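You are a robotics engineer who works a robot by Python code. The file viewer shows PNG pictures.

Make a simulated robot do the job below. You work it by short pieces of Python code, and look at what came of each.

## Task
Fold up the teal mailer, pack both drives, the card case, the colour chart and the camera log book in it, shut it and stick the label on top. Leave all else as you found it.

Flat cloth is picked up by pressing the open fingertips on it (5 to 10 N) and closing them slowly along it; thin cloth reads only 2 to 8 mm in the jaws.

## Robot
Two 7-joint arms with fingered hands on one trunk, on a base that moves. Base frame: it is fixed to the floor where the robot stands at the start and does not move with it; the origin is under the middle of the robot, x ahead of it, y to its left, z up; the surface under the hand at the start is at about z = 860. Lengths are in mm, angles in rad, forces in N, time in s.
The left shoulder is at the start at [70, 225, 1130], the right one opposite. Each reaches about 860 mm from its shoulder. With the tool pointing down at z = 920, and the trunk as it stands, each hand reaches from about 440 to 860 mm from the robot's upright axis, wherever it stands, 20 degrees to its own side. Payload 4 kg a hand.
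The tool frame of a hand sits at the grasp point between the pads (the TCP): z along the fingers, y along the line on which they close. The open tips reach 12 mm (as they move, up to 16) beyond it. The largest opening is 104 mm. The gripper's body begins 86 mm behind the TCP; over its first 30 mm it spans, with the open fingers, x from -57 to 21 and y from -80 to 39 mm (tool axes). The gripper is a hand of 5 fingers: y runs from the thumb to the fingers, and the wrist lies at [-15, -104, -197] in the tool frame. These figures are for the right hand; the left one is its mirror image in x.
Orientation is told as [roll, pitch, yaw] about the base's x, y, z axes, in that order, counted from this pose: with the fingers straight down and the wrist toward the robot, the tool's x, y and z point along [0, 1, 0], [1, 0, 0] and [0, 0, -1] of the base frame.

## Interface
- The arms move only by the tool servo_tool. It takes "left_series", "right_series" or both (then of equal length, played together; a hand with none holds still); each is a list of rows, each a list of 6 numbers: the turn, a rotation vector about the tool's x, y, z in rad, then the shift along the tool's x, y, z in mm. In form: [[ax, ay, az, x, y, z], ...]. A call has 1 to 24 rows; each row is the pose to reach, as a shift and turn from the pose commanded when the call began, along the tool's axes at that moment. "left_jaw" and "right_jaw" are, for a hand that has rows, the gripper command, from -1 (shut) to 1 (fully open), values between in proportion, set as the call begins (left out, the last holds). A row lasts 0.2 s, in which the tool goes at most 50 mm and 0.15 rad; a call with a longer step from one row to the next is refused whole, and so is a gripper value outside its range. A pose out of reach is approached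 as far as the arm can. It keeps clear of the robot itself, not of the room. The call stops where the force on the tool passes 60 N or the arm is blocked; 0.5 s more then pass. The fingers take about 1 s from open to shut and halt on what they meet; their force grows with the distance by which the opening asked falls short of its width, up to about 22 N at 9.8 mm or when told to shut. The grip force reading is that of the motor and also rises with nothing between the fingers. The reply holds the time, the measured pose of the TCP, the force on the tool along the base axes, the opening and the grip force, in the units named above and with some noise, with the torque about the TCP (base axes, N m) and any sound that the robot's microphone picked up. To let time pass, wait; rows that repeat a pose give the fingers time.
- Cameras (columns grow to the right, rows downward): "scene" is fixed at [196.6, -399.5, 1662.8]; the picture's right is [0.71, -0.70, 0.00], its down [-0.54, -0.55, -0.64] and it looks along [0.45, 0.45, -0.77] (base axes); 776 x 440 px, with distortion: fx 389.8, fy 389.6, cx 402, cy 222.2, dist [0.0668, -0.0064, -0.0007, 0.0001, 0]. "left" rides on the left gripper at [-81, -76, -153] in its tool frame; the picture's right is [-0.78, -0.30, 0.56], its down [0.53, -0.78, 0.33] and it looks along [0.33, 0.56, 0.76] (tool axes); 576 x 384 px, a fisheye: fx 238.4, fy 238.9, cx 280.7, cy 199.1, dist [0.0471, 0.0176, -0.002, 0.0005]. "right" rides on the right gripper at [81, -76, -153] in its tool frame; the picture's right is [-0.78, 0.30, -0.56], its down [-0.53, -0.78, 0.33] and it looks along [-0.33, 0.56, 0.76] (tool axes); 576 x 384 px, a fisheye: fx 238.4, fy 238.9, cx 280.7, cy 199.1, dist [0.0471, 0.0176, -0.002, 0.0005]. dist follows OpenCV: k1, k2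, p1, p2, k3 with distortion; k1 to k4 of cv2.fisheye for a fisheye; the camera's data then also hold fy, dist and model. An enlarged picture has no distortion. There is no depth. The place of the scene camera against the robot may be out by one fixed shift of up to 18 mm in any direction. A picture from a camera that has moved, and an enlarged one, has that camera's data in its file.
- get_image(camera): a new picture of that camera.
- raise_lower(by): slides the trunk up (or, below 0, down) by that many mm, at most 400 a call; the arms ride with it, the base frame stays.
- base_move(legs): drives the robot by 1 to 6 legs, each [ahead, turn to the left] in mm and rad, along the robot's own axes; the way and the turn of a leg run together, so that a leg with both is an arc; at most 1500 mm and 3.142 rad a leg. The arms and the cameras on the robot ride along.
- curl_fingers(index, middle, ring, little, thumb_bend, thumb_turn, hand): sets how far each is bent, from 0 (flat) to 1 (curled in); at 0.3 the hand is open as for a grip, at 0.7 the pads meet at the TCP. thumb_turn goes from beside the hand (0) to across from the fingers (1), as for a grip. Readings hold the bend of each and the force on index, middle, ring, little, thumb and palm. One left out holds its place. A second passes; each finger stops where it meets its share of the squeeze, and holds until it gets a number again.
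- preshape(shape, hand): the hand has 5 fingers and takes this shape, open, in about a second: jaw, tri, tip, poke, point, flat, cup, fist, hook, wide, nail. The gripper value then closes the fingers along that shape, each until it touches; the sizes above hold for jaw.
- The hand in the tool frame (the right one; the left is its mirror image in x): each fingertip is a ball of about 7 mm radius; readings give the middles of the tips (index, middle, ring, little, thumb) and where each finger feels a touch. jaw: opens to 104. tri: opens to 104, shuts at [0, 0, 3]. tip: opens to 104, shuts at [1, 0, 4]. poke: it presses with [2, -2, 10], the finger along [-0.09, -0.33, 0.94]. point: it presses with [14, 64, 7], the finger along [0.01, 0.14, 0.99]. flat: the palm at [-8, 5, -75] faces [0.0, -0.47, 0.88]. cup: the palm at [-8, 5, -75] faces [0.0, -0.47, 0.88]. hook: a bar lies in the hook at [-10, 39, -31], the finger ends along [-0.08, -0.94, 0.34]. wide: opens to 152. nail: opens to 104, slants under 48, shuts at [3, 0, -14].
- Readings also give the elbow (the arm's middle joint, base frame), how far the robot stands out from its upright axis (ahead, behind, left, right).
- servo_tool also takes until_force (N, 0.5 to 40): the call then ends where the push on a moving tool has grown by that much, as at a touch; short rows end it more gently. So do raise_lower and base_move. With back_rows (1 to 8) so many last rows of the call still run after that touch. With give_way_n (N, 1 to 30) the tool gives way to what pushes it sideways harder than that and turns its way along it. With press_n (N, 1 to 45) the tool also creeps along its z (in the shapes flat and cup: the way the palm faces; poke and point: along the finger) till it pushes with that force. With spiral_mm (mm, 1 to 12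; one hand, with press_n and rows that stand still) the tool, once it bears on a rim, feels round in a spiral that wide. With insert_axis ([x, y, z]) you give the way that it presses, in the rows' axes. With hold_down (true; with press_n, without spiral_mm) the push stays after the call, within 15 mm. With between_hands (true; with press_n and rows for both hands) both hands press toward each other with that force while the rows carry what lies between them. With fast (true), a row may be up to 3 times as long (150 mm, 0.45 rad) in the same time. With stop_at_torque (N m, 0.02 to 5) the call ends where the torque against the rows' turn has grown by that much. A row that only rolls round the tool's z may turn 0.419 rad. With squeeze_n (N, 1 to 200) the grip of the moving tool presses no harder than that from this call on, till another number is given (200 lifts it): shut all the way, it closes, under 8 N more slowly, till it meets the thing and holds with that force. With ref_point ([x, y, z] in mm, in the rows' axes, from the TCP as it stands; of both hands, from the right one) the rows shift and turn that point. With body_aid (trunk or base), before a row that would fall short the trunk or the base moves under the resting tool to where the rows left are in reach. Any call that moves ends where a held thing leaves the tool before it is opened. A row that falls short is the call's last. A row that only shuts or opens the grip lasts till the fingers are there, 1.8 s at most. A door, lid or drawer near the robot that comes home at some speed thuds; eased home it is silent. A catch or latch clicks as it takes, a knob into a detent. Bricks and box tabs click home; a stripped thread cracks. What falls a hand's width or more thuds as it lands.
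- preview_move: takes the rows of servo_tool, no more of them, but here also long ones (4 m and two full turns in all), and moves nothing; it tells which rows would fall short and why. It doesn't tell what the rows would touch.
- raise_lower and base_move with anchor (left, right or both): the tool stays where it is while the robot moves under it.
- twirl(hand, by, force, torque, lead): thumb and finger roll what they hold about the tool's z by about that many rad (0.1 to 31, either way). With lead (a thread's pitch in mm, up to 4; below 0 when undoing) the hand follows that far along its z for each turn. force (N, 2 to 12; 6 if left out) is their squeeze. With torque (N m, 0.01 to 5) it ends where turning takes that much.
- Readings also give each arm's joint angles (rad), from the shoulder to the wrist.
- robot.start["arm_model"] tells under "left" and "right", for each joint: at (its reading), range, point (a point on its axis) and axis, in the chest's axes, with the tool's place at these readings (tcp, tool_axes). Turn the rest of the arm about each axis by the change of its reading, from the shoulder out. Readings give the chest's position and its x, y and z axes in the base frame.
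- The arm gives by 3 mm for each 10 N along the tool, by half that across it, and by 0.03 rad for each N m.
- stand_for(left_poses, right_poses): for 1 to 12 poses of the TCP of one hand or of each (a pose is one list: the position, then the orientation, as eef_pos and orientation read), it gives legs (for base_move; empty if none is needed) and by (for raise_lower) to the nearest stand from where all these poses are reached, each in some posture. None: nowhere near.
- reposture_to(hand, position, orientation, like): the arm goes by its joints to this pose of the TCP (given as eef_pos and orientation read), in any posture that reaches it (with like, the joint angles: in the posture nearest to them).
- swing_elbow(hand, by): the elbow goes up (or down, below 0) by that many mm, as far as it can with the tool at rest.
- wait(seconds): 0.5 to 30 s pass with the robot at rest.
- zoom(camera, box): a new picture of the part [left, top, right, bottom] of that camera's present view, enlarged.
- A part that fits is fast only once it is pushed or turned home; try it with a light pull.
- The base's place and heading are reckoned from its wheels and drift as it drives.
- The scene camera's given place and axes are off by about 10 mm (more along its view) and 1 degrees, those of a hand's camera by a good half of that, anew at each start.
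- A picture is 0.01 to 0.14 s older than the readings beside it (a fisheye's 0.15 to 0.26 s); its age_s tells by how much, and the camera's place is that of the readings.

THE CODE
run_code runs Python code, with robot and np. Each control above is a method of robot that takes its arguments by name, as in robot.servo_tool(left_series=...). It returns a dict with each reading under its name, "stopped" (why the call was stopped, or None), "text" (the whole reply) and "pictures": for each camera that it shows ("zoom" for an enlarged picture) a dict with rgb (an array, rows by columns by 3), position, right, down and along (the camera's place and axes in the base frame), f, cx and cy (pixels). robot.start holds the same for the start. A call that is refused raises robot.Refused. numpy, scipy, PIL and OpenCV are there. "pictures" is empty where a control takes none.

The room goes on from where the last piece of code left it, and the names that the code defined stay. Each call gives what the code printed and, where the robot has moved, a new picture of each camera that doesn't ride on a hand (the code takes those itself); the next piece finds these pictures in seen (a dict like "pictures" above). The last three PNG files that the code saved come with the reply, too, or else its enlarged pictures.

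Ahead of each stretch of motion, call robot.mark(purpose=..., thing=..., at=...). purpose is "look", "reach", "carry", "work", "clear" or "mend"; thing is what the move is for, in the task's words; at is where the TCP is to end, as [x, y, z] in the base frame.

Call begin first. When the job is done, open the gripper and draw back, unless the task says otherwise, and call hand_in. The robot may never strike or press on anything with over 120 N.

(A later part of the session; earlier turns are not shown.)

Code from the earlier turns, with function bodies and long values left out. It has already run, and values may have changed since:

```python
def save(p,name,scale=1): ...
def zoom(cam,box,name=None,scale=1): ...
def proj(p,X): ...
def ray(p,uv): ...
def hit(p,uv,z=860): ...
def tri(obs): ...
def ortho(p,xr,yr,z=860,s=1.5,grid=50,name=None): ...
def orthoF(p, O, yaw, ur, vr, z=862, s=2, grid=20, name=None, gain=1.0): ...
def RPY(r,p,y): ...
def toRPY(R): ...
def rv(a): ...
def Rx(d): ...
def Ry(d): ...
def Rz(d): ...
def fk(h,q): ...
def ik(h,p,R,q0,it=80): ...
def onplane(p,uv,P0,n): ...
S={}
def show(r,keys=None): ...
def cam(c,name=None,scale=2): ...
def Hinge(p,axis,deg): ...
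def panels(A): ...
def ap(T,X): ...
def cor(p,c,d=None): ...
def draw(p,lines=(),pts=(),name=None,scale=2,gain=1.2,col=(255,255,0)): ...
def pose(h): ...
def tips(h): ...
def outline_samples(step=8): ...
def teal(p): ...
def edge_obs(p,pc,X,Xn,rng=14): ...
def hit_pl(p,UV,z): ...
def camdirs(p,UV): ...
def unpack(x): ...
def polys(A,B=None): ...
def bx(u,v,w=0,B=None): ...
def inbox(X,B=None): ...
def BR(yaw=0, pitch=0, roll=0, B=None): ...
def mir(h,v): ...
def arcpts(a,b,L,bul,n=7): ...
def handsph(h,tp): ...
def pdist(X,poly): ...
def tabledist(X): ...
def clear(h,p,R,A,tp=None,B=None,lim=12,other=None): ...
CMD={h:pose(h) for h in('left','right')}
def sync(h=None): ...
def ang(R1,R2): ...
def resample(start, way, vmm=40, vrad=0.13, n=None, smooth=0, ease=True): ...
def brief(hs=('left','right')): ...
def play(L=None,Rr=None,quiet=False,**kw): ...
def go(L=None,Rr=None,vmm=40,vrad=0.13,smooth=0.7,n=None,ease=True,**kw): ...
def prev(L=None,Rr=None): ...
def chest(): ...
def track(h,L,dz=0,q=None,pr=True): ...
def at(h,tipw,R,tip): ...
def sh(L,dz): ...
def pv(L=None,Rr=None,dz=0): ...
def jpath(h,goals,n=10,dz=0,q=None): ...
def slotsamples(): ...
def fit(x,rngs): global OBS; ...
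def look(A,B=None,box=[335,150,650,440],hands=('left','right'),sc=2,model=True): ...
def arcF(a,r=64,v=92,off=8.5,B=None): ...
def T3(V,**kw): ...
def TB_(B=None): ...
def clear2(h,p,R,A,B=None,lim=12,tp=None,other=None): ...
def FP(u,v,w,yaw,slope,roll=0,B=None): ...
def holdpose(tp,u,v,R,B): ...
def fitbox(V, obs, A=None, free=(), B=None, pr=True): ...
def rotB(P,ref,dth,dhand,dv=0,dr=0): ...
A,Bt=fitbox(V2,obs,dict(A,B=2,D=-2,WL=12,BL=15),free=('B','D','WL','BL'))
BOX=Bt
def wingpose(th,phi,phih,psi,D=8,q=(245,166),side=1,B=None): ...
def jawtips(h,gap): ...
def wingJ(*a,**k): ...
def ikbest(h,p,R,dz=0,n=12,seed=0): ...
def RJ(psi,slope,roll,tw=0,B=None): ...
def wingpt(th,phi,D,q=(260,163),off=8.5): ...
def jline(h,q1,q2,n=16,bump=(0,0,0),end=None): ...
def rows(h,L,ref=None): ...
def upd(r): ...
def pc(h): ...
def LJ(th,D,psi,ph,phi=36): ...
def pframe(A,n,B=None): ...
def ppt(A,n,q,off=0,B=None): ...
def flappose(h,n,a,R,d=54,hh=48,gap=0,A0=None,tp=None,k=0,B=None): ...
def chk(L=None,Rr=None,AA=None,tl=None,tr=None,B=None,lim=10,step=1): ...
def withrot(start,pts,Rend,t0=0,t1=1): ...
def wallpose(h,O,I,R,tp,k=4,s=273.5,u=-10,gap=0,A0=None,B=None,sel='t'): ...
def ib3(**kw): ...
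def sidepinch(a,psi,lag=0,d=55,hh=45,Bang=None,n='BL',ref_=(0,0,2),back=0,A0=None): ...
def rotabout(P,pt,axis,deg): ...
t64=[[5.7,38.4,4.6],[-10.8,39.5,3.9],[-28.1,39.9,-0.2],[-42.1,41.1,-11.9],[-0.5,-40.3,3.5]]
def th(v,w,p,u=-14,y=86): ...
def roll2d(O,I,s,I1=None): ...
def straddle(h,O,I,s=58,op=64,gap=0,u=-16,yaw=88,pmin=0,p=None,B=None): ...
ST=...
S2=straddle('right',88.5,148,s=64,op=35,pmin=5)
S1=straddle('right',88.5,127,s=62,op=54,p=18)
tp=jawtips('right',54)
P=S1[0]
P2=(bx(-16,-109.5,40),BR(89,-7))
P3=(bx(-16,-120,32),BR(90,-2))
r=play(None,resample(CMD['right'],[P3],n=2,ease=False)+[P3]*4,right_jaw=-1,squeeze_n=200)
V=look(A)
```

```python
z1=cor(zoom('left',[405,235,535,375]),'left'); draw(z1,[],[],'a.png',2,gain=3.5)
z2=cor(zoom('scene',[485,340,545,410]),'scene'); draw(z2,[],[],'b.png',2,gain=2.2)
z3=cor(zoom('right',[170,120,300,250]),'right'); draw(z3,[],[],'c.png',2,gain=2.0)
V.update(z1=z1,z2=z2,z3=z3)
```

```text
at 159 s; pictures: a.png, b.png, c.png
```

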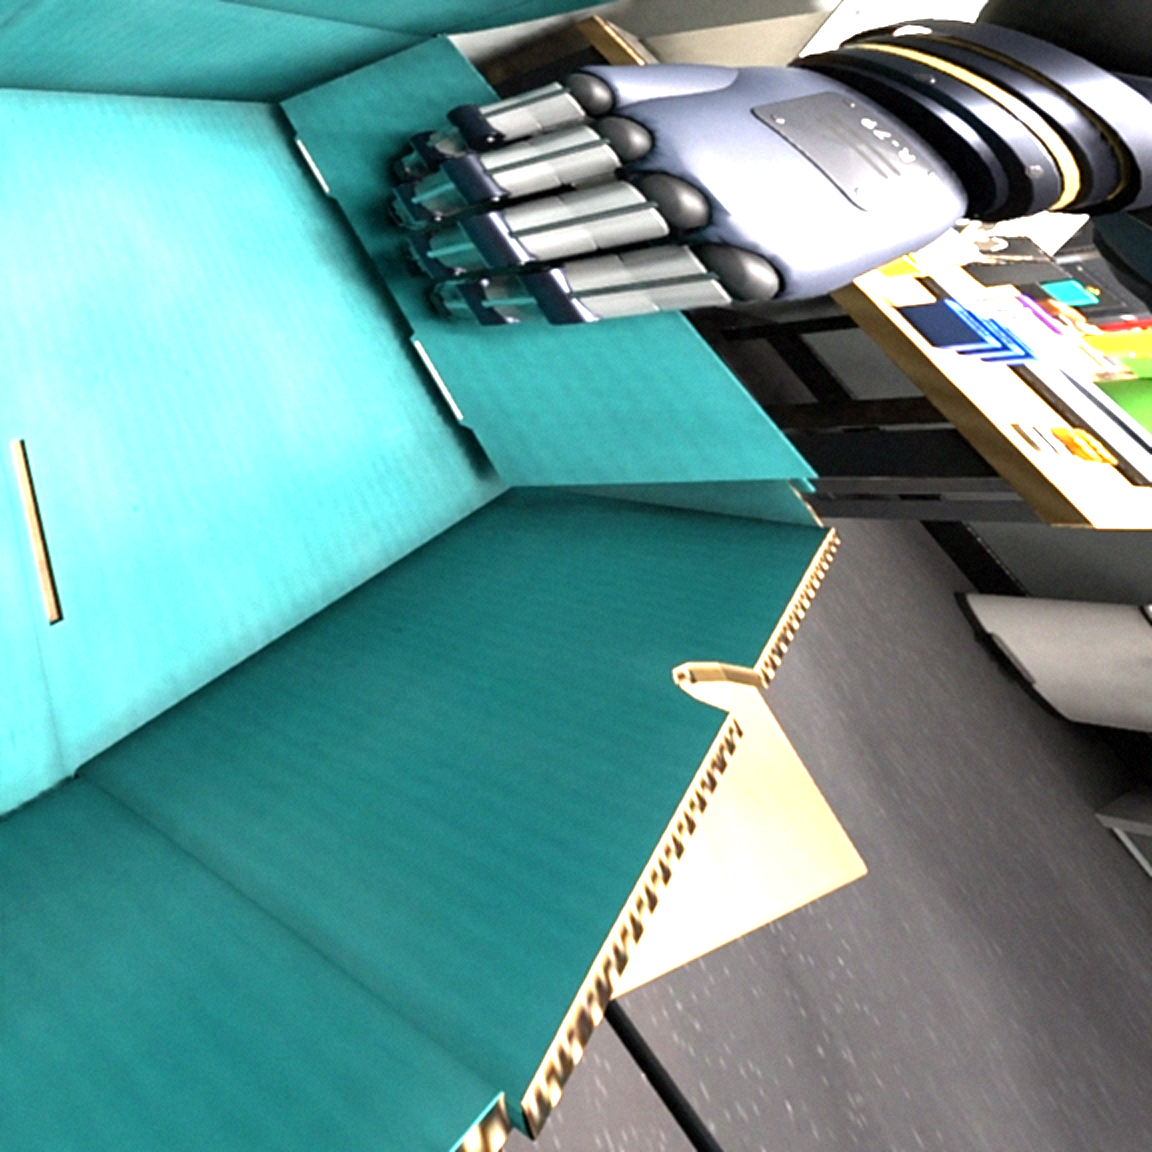

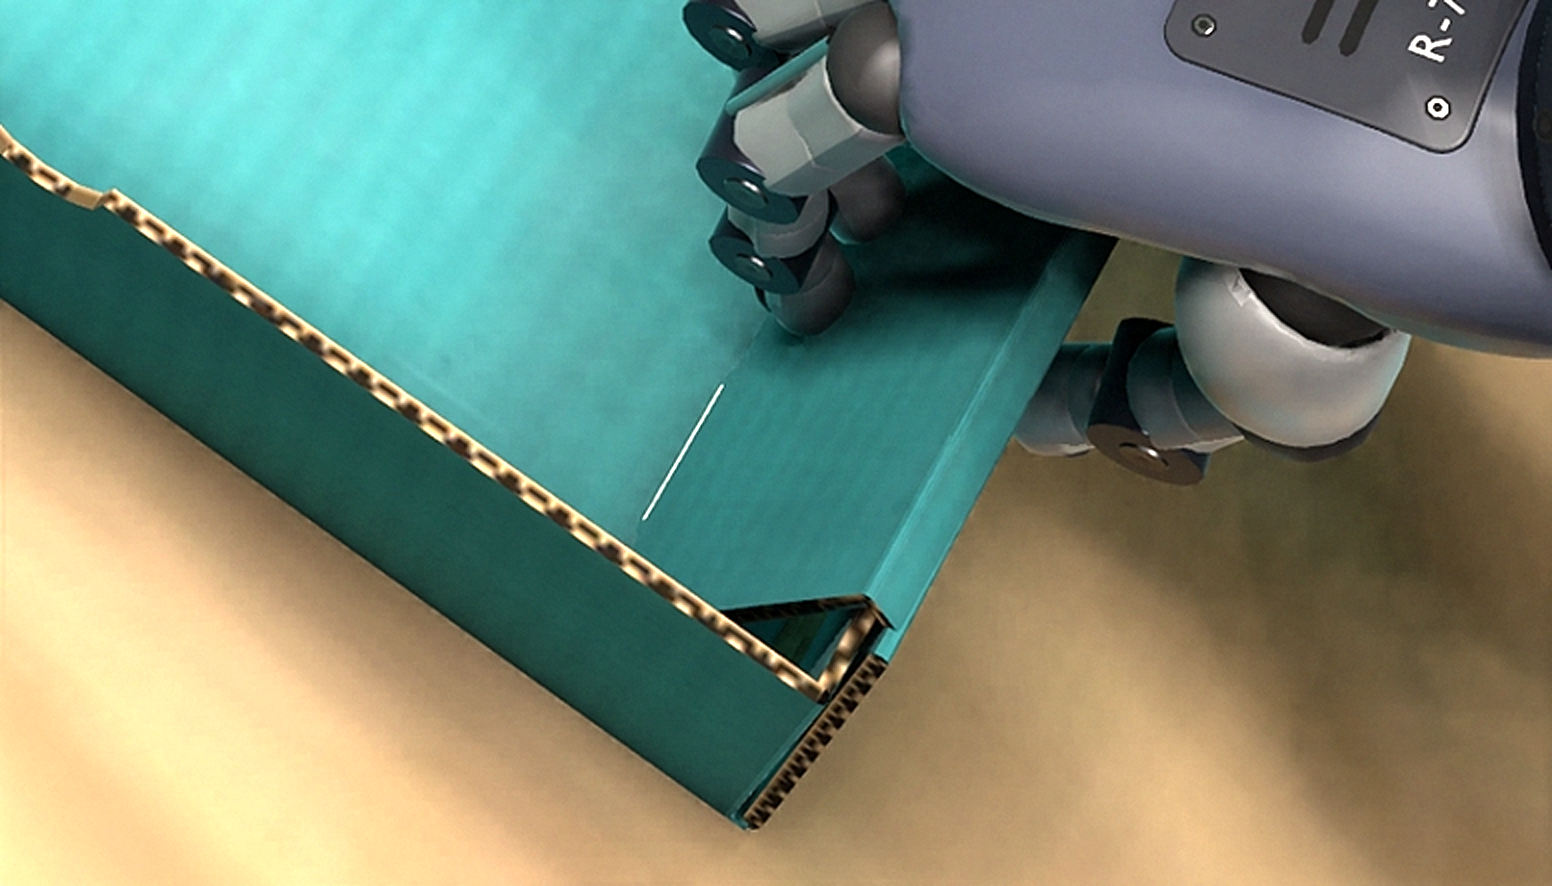

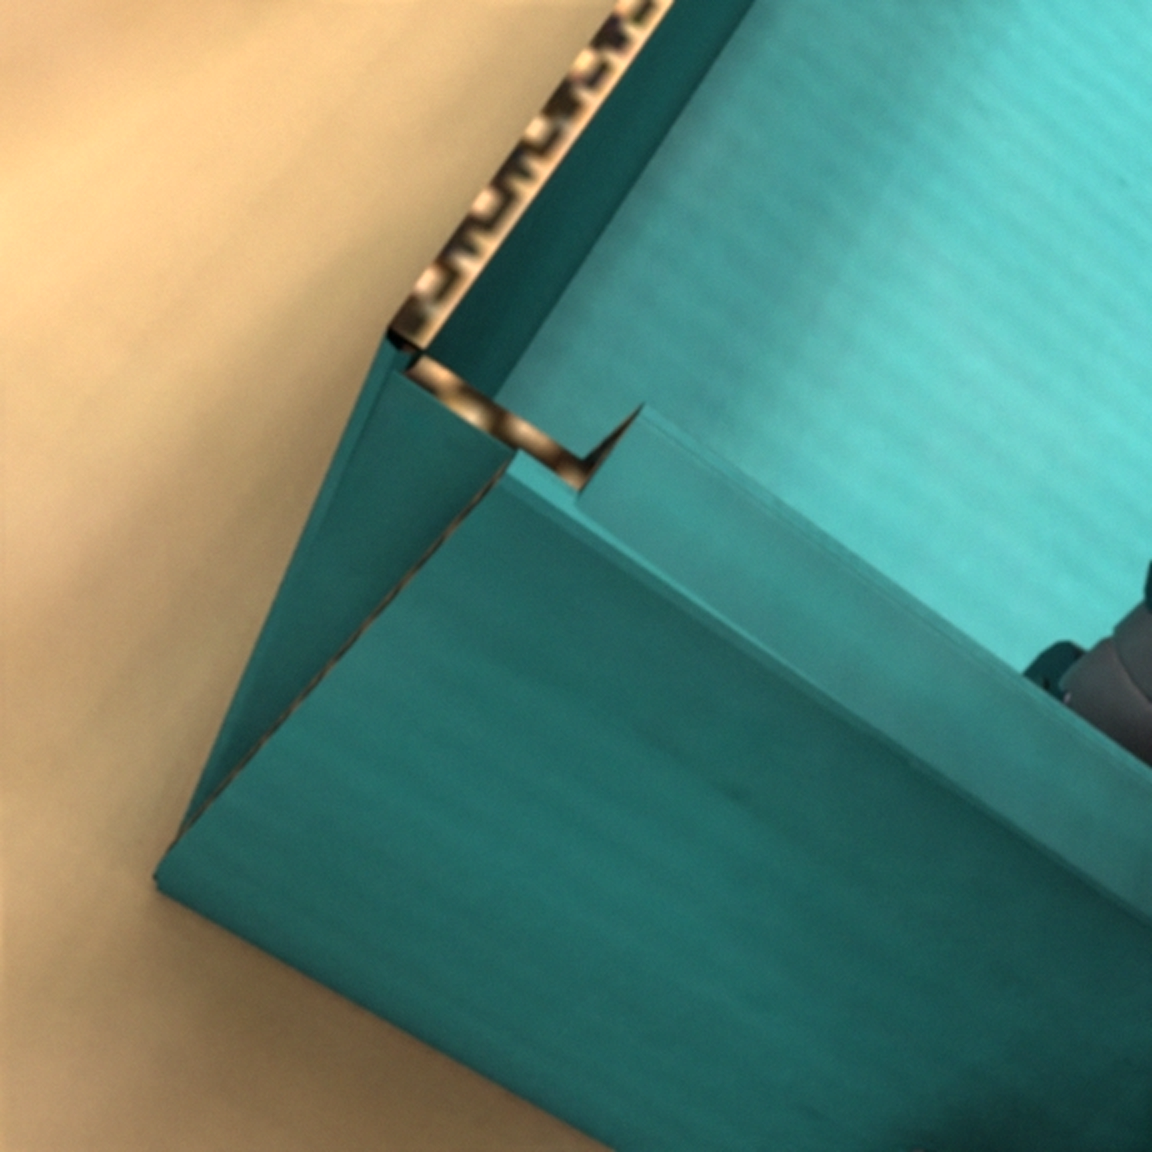

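```python
print('tab front end',ib3(z1=(463,420),z2=(644,519)),'tab back end',ib3(z1=(416,341),z2=(722,384)))
print('hinge2 front',ib3(z1=(815,476),z2=(868,597),z3=(643,405)))
print('hinge1 front',ib3(z2=(893,628),z3=(578,497)))
print('outer top front',ib3(z2=(884,660),z3=(512,462)))
print('F top right',ib3(z1=(835,530),z2=(818,692),z3=(400,335)))
print('outer bottom front',ib3(z2=(755,826),z3=(157,885)))
print('left slot ends', inbox(hit(V['z1'],np.array((56,621))/2-.25,863.2)) if True else '', inbox(hit(V['z1'],np.array((17,441))/2-.25,863.2)))
```

```text
tab front end (array([-59.8, -90.3,  11.4]), array([0.4, 0.4])) tab back end (array([-34.1, -90.5,  10.8]), array([0.1, 0.1]))
hinge2 front (array([ -82. , -119.5,   87.8]), array([0.8, 1.1, 1.2]))
hinge1 front (array([ -80.9, -123.4,   80.5]), array([0.3, 0.3]))
outer top front (array([ -85.4, -124.2,   80.6]), array([0.4, 0.4]))
F top right (array([ -94.7, -120.3,   81.8]), array([1. , 1.4, 1.3]))
outer bottom front (array([ -83.7, -124.3,   -2.4]), array([0.6, 0.6]))
left slot ends [-63.12 120.27   1.5 ] [-29.58 120.39   1.5 ]
at 159 s; pictures: none, as the robot has not moved
```

```python
BOX.update(x=573.0,y=-259.6,yaw=7.9); A.update(F=81,OR=72,IR=125)
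def th(u,v,w,p,y=88): return at('right',bx(u,v,w),BR(y,p),t64[4])
W1=[th(-16,-150,50,-12),th(-20,-176,72,-34),th(-70,-184,72,-45,84),th(-116,-160,68,-46,78),th(-116,-80,66,-46,74),th(-110,20,64,-46,70),th(-102,36,64,-46,70),th(-87,38,64,-46,70)]
rR=resample(CMD['right'],W1,30,0.13,None,0.35); print(len(rR))
chk(None,rR,tr=t64,lim=10)
pv(None,rR); track('right',rR[::3]+[rR[-1]]);
```

```text
16
0 [('R', [-15.0, -117.0, 43.0], {'OR': ('t5', 9), 'SR': ('t5', 9), 'IR': ('i6', -8)})]
1 [('R', [-15.0, -114.0, 62.0], {'OR': ('tT', 4), 'SR': ('t6', 6), 'IR': ('iT', -5)})]
2 [('R', [-17.0, -124.0, 75.0], {'OR': ('tT', 8), 'IR': ('iT', 9)})]
13 [('R', [-102.0, 33.0, 96.0], {'F': ('tT', 10)})]
14 [('R', [-91.0, 57.0, 95.0], {'F': ('tT', -1)})]
15 [('R', [-79.0, 62.0, 95.0], {'F': ('t7', -9)})]
every row is in reach
  q [ 1.    0.83 -0.89  1.66  1.77 -1.33 -0.85] e 0 0.00 margin 0.68 elbow [ 274. -458. 1017.] wrist [ 525. -290. 1090.]
  q [ 0.71  0.81 -0.44  1.63  1.97 -1.37 -1.01] e 0 0.00 margin 0.64 elbow [ 236. -458.  966.] wrist [ 513. -368. 1075.]
  q [ 0.25  0.7   0.06  1.85  2.05 -1.36 -1.02] e 0 0.00 margin 0.65 elbow [ 152. -438.  892.] wrist [ 430. -411. 1028.]
  q [ 0.1   0.65  0.02  2.14  1.84 -1.08 -0.85] e 0 0.00 margin 0.37 elbow [ 116. -425.  873.] wrist [ 375. -338. 1021.]
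  q [ 0.27  0.68 -0.37  2.22  1.52 -0.75 -0.59] e 0 0.00 margin 0.30 elbow [ 156. -427.  884.] wrist [ 370. -247. 1019.]
  q [ 0.49  0.62 -0.65  2.13  1.29 -0.61 -0.37] e 0 0.00 margin 0.38 elbow [ 212. -408.  896.] wrist [ 394. -188. 1019.]
  q [ 0.52  0.66 -0.7   2.13  1.29 -0.56 -0.34] e 0 0.00 margin 0.38 elbow [ 217. -418.  907.] wrist [ 394. -188. 1019.]
at 159 s; pictures: scene
```

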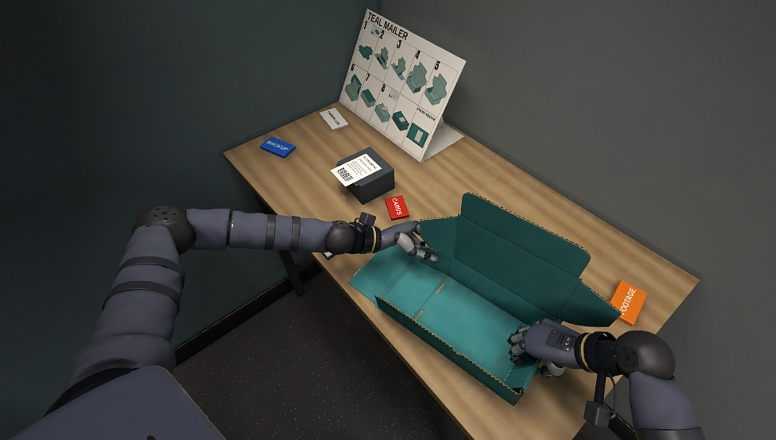

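```python
p0,R0=CMD['right']
first=(p0+Rz(BOX['yaw'])@[0,4,5],R0)
rR=[first]+resample(first,W1,30,0.13,None,0.35)
robot.mark(purpose='mend',thing='front wall of the teal mailer',at=rR[-1][0].tolist())
r=play(None,rR,right_jaw=64/52-1); brief(['left'])
A.update(F=91)
V=look(A)
```

```text
>> left_touch: [[-7.9, -1.4, 4.1], [8.1, 0.9, 3.2], -, -, [-1.4, -3.2, 3.3]] | right_touch: [-, -, -, -, [-4.8, -38.9, 5.3]] | right joints allow a turn about the tool's z of: [1.745, 0.0]
R p [ 484.8 -207.5  957.1] box [-80.2  63.7  95.4] err [-1.7  1.4 -0. ] 0.007 F [-0.6, -0.8, -0.3] gap 67.6 ff [0.1, 0.0, 0.1, 0.0, 1.2, 0.0]
L p [628.4 -89.1 912.8] box [ 78.3 161.3  51.1] err [ 4.4  2.1 -1.8] 0.005 F [0.1, -0.1, 4.9] gap 0.0 ff [13.0, 8.1, 0.1, 0.0, 20.3, 0.0]
at 163 s; pictures: scene, a.png, b.png, c.png
```

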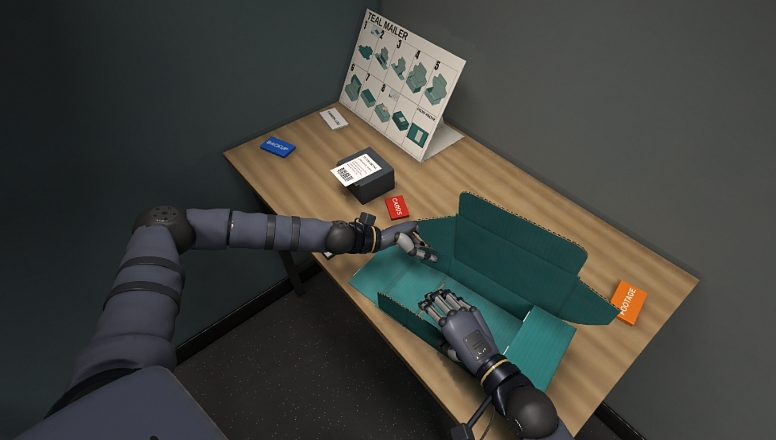

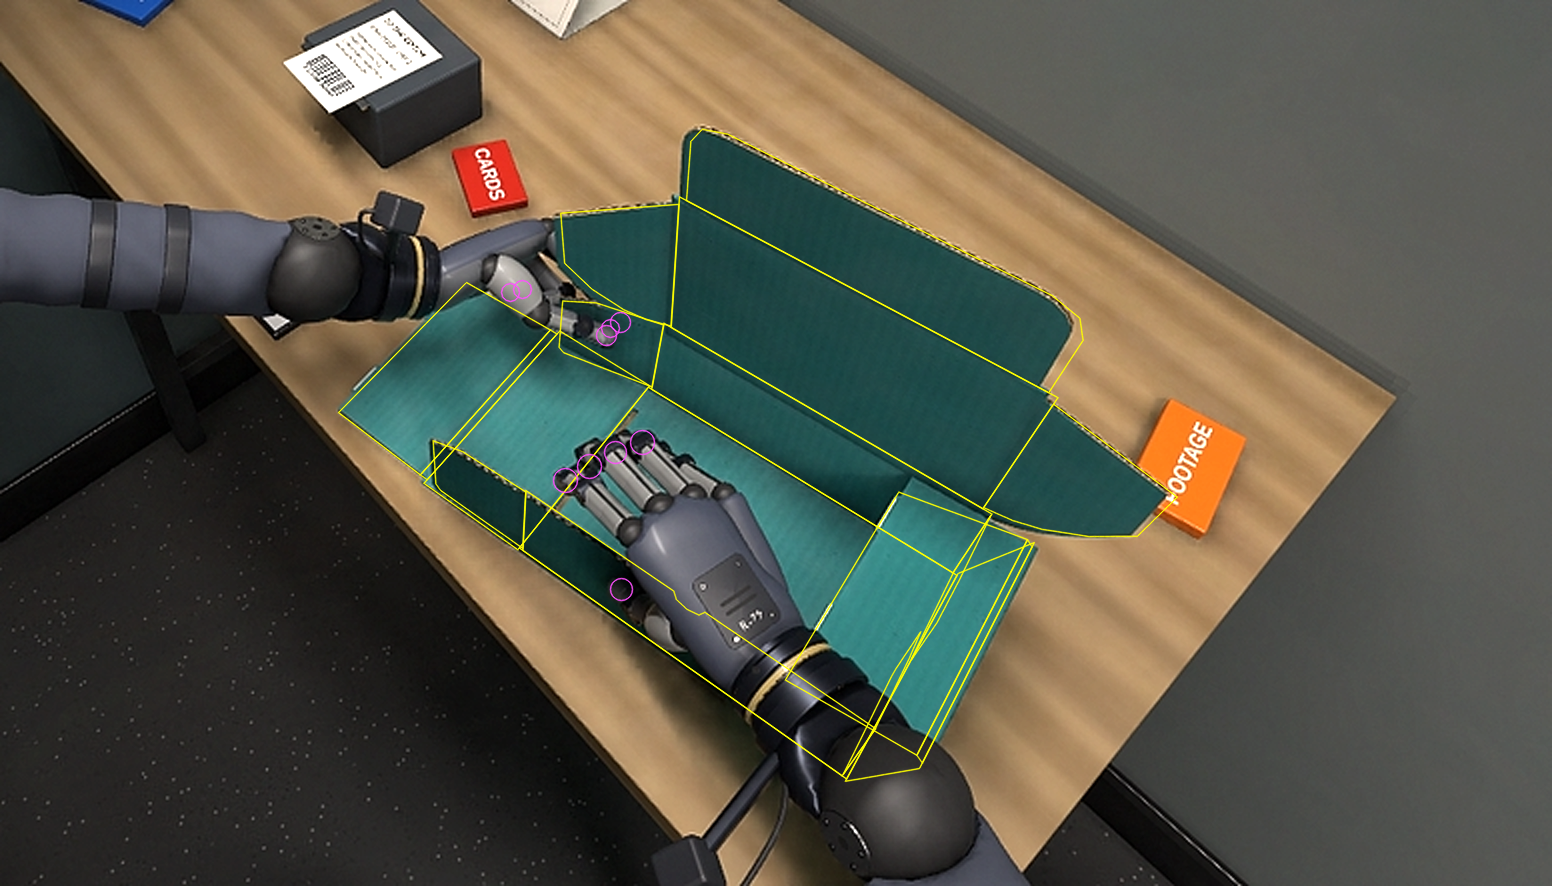

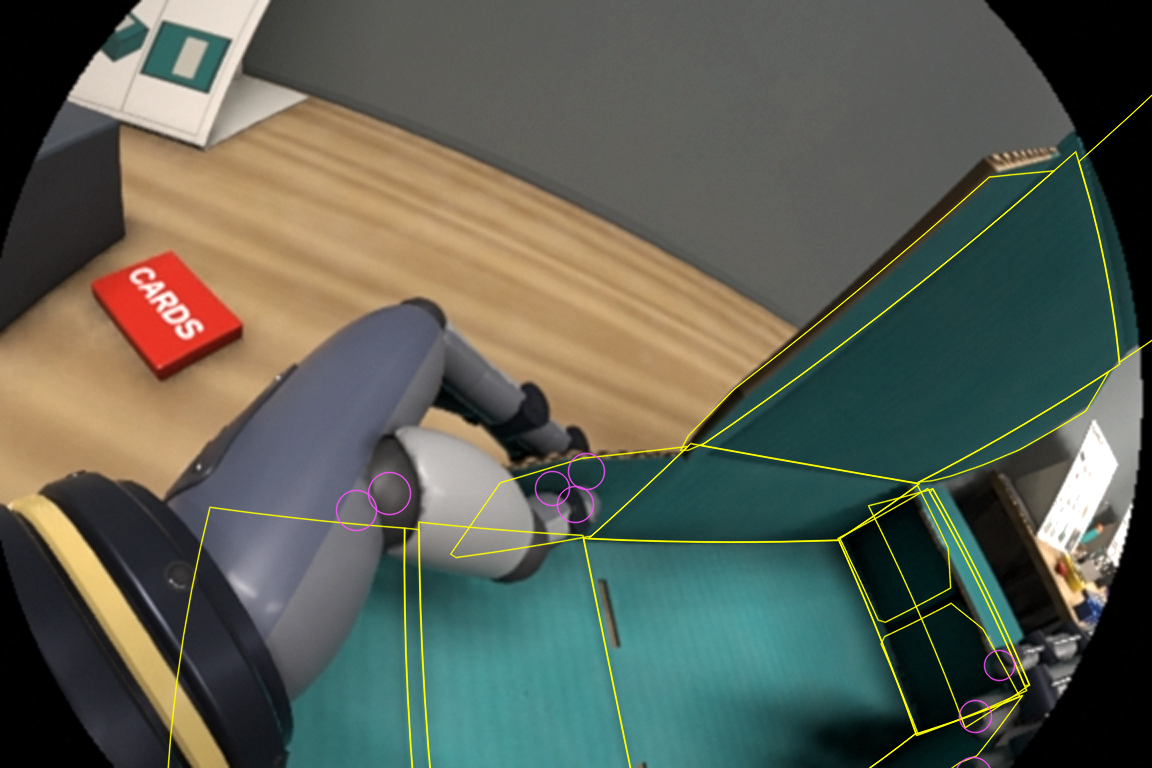

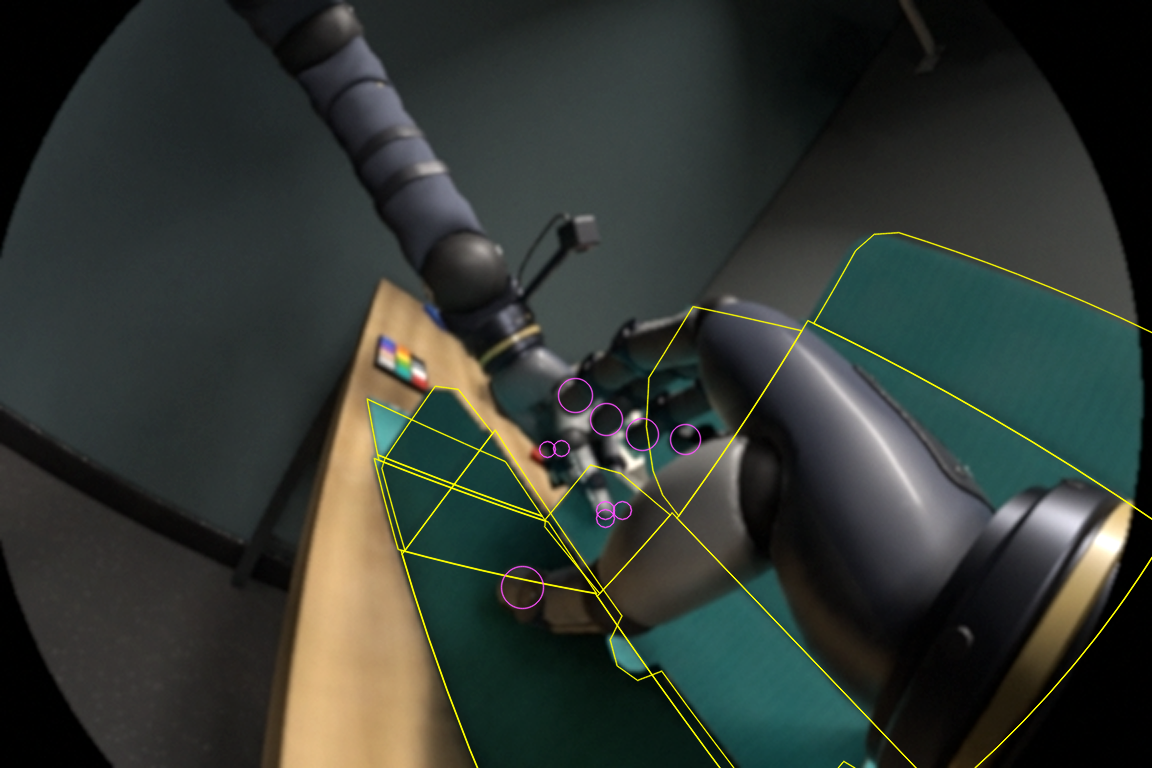

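```python
obs=[('scene',(910,478),'IR',(75,-300.5)),('scene',(1037,547),'OR',(84.7,-211)),('scene',(1051,396),'D',(330,-117)),('scene',(676,196),'D',(330,117)),('scene',(338,412),'IL',(-78,300.5)),('scene',(433,440),'FL',(-150,201)),('left',(601,579),'base',(59,122)),('left',(618,646),'base',(27,122))]
a,b=fitbox(V,obs,A,free=('B','F','OR','IR'))
BOX.update(x=574,y=-259.2,yaw=8.3); A.update(OR=70,IR=114,F=85)
pre,_=straddle('right',70,114,s=58,gap=10,p=30); print(inbox(pre[0]),inbox(pre[0]+pre[1]@t64[4]),inbox(pre[0]+pre[1]@t64[0]))
W2=[th(-106,28,64,-46,70),th(-116,-40,66,-46,72),th(-118,-120,68,-46,76),th(-110,-176,70,-44,80),th(-60,-186,68,-38,86),pre]
rR=resample(CMD['right'],W2,32,0.13,None,0.35); print(len(rR))
chk(None,rR,tr=t64,lim=8)
robot.mark(purpose='reach',thing='right inner wall of the teal mailer',at=pre[0].tolist())
r=play(None,rR); brief(['left'])
V=look(A)
```

```text
{'x': 572.6, 'y': -259.3, 'yaw': 7.9, 'z': 861.7} {'F': 91.6, 'B': 89.2, 'D': 9.0, 'WL': 26.0, 'BL': 12.0, 'BR': 88.0, 'FR': 92.0, 'OR': 68.7, 'IR': 108.9} [1.  1.2 2.6 1.1 0.4 0.4 2.1 3.1]
[ -17.25 -129.45   83.54] [ -17.91 -162.6    60.36] [-21.71 -93.72  98.75]
12
0 [('R', [-91.0, 54.0, 95.0], {'F': ('tT', 3)})]
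11 [('R', [-17.0, -129.0, 84.0], {'OR': ('tT', 7)})]
  >> left_touch: [[-7.9, -1.3, 3.9], [5.8, -1.1, 3.3], -, -, [-1.8, -3.5, 2.7]] | right joints allow a turn about the tool's z of: [3.665, -2.269]
R p [ 575.4 -388.2  944.2] box [ -17.2 -127.9   82.5] err [-0.2  1.6 -1. ] 0.01 F [0.6, -0.1, -0.4] gap 65.4 ff [0.0, 0.0, 0.0, 0.0, 0.0, 0.1]
L p [626.9 -89.2 911.9] box [ 76.9 160.6  50.2] err [ 2.9  2.  -2.7] 0.006 F [1.3, 0.5, 3.8] gap 0.0 ff [13.9, 9.5, 0.0, 0.0, 22.6, 0.0]
at 165 s; pictures: scene, a.png, b.png, c.png
```

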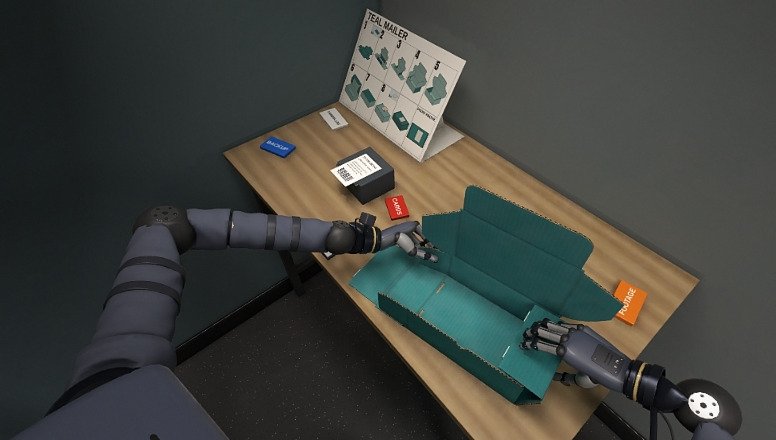

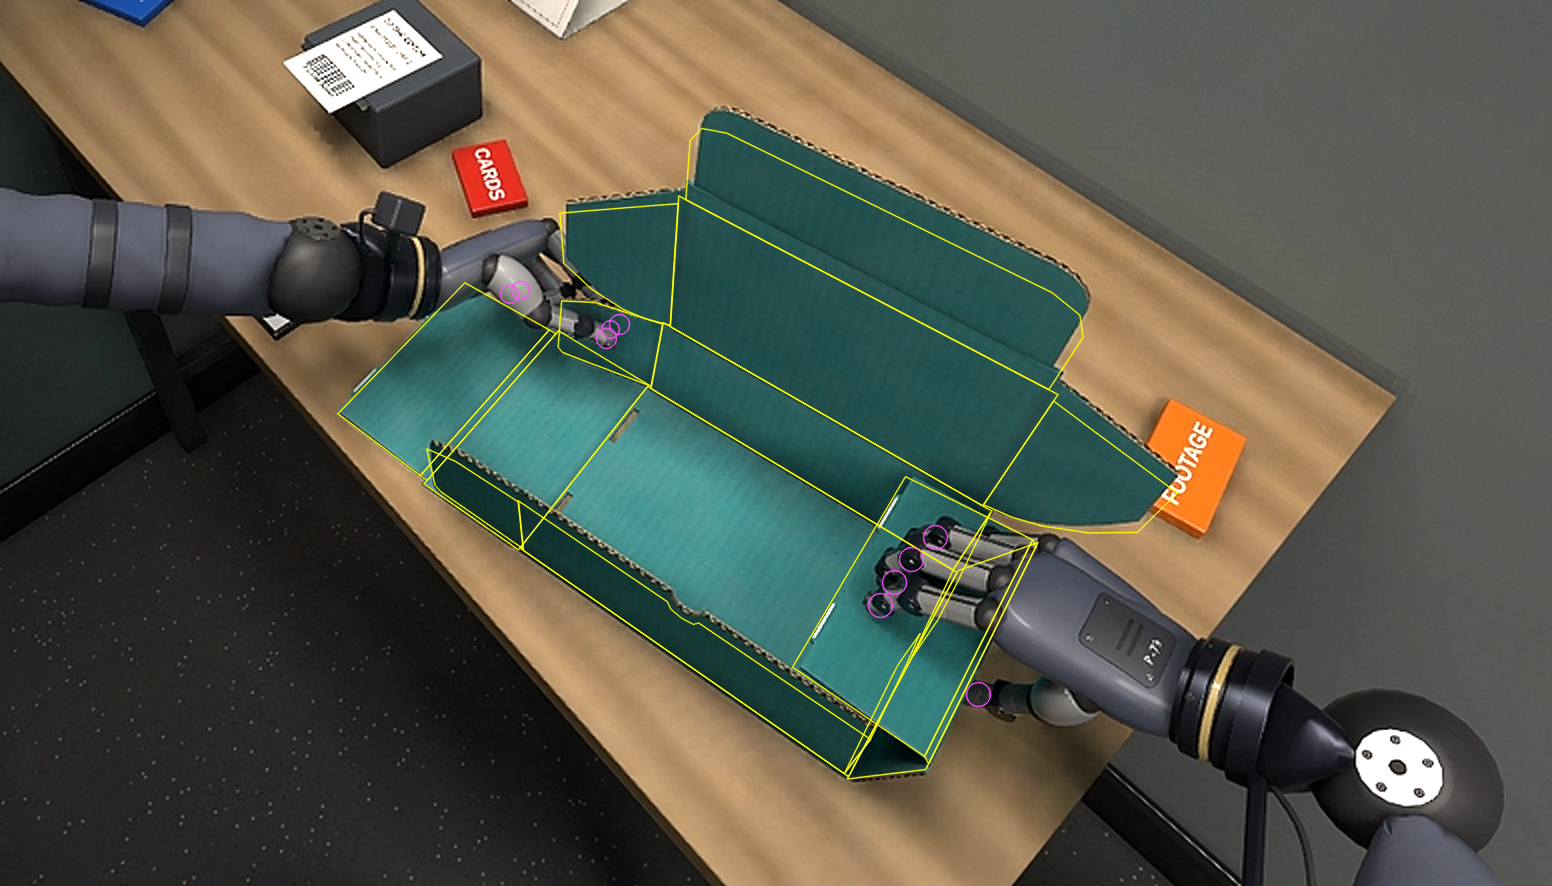

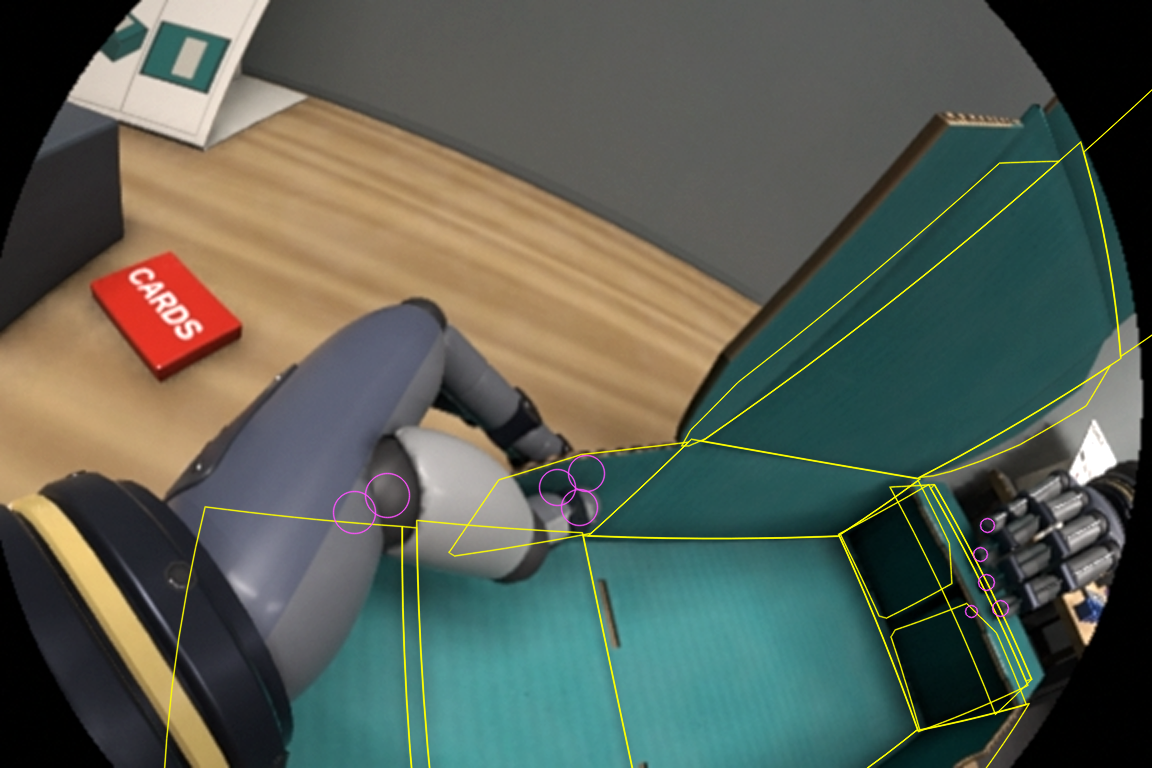

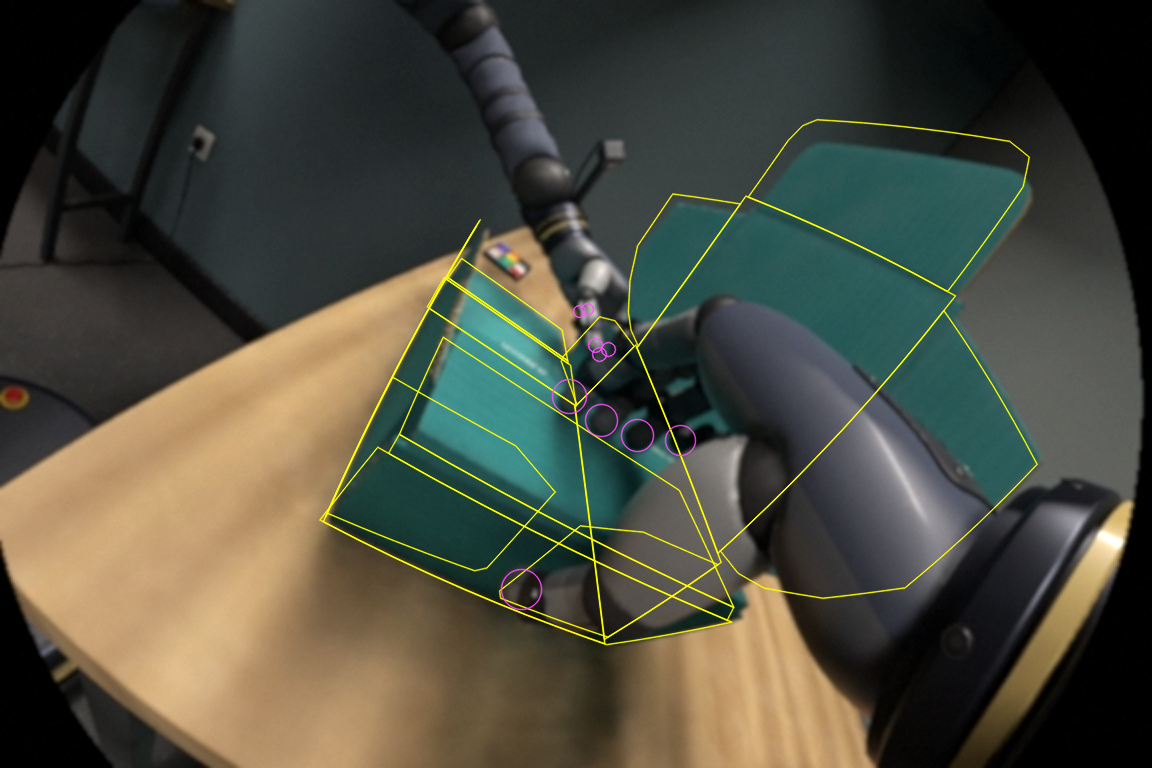

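```python
BOX.update(x=573.6,y=-259.4,yaw=8.1); A.update(F=90.5,D=4)
Wa=[straddle('right',80,111,gap=3,p=29)[0],straddle('right',88.5,114,s=60,p=27)[0]]
P3=(bx(-16,-120,32),BR(90,-2))
robot.mark(purpose='work',thing='right inner wall of the teal mailer',at=P3[0].tolist())
r=go(Rr=Wa,vmm=14,vrad=0.1,ease=False,smooth=0.3)
r=go(Rr=[(bx(-16,-105,46),BR(89,-12))],n=3,ease=False,right_jaw=44/52-1)
r=go(Rr=[(bx(-16,-113,37),BR(90,-5))],n=2,ease=False,right_jaw=24/52-1)
r=play(None,resample(CMD['right'],[P3],n=2,ease=False)+[P3]*3,right_jaw=-1); brief(['left'])
print([l for l in r['text'].split('\n') if 'sound' in l or 'click' in l]); print(S['right_fingertips'])
A.update(OR=90,IR=180)
V=look(A)
```

```text
>> left_touch: [[-12.4, -0.6, 4.3], [5.9, -0.2, 2.4], -, -, [-2.0, -4.3, 1.4]] | right_touch: [[5.7, 31.6, 9.8], -, -, -, [1.4, -34.0, 5.9]] | right joints allow a turn about the tool's z of: [3.491, -2.269]
R p [ 570.6 -363.8  922.2] box [ -17.7 -102.9   60.5] err [-0.3 -0.7 -0.2] 0.012 F [-0.6, -3.8, 1.9] gap 63.3 ff [0.4, 0.0, 0.0, 0.0, 4.1, 0.1]
  >> left_touch: [[-12.3, -0.6, 4.5], [7.4, 0.0, 2.9], -, -, [-2.0, -3.8, 2.1]] | right_touch: [[6.7, 29.8, 7.1], [-10.8, 33.7, 10.8], [-30.2, 28.4, 5.9], -, [1.4, -28.6, 4.1]] | right joints allow a turn about the tool's z of: [3.491, -2.443]
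R p [ 570.5 -363.1  918.2] box [ -17.7 -102.2   56.5] err [-2.1  2.5 10.5] 0.02 F [-2.0, -2.0, 15.4] gap 52.8 ff [5.9, 8.8, 1.9, 0.0, 4.4, 0.1]
  >> left_touch: [[-11.9, -1.7, 4.3], [6.6, -0.9, 2.0], -, -, [-2.4, -3.6, 2.8]] | right_touch: [[7.2, 34.0, 7.9], [-8.0, 36.6, 10.3], [-30.4, 31.1, 7.2], -, [0.5, -24.8, 3.7]] | right joints allow a turn about the tool's z of: [3.316, -2.443]
R p [ 574.3 -366.1  917.6] box [ -14.3 -105.7   55.9] err [ 0.6  7.4 18.9] 0.053 F [-0.9, 3.6, 28.7] gap 52.3 ff [11.1, 14.6, 2.9, 0.1, 2.2, 0.0]
  >> left_mean force: [2.62, -1.99, 2.42] | left_touch: [[-9.0, -1.0, 5.2], [6.1, -0.9, 3.1], -, -, [-0.7, -4.2, 1.4]] | right_mean force: [-0.15, 9.61, 36.55] | right_touch: [[6.6, 37.5, 8.1], [-8.2, 39.7, 11.0], [-29.6, 34.0, 5.1], -, -] | right joints allow a turn about the tool's z of: [3.316, -2.443]
R p [ 571.4 -370.7  917.4] box [ -17.9 -109.9   55.7] err [-3.3  9.8 23.7] 0.07 F [-0.6, 10.3, 36.0] gap 54.0 ff [14.2, 18.8, 2.5, 0.0, 0.1, 0.0]
L p [624.9 -90.  914.1] box [ 74.7 160.5  52.4] err [ 0.9  1.2 -0.5] 0.008 F [2.8, -0.5, 2.3] gap 0.0 ff [12.0, 10.8, 0.0, 0.0, 20.9, 0.0]
[]
[[5.9, 39.2, 3.3], [-11.2, 39.3, 3.2], [-27.7, 35.3, 0.1], [-42.3, 31.0, -12.8], [0.1, -27.2, 3.3]]
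at 170 s; pictures: scene, a.png, b.png, c.png
```

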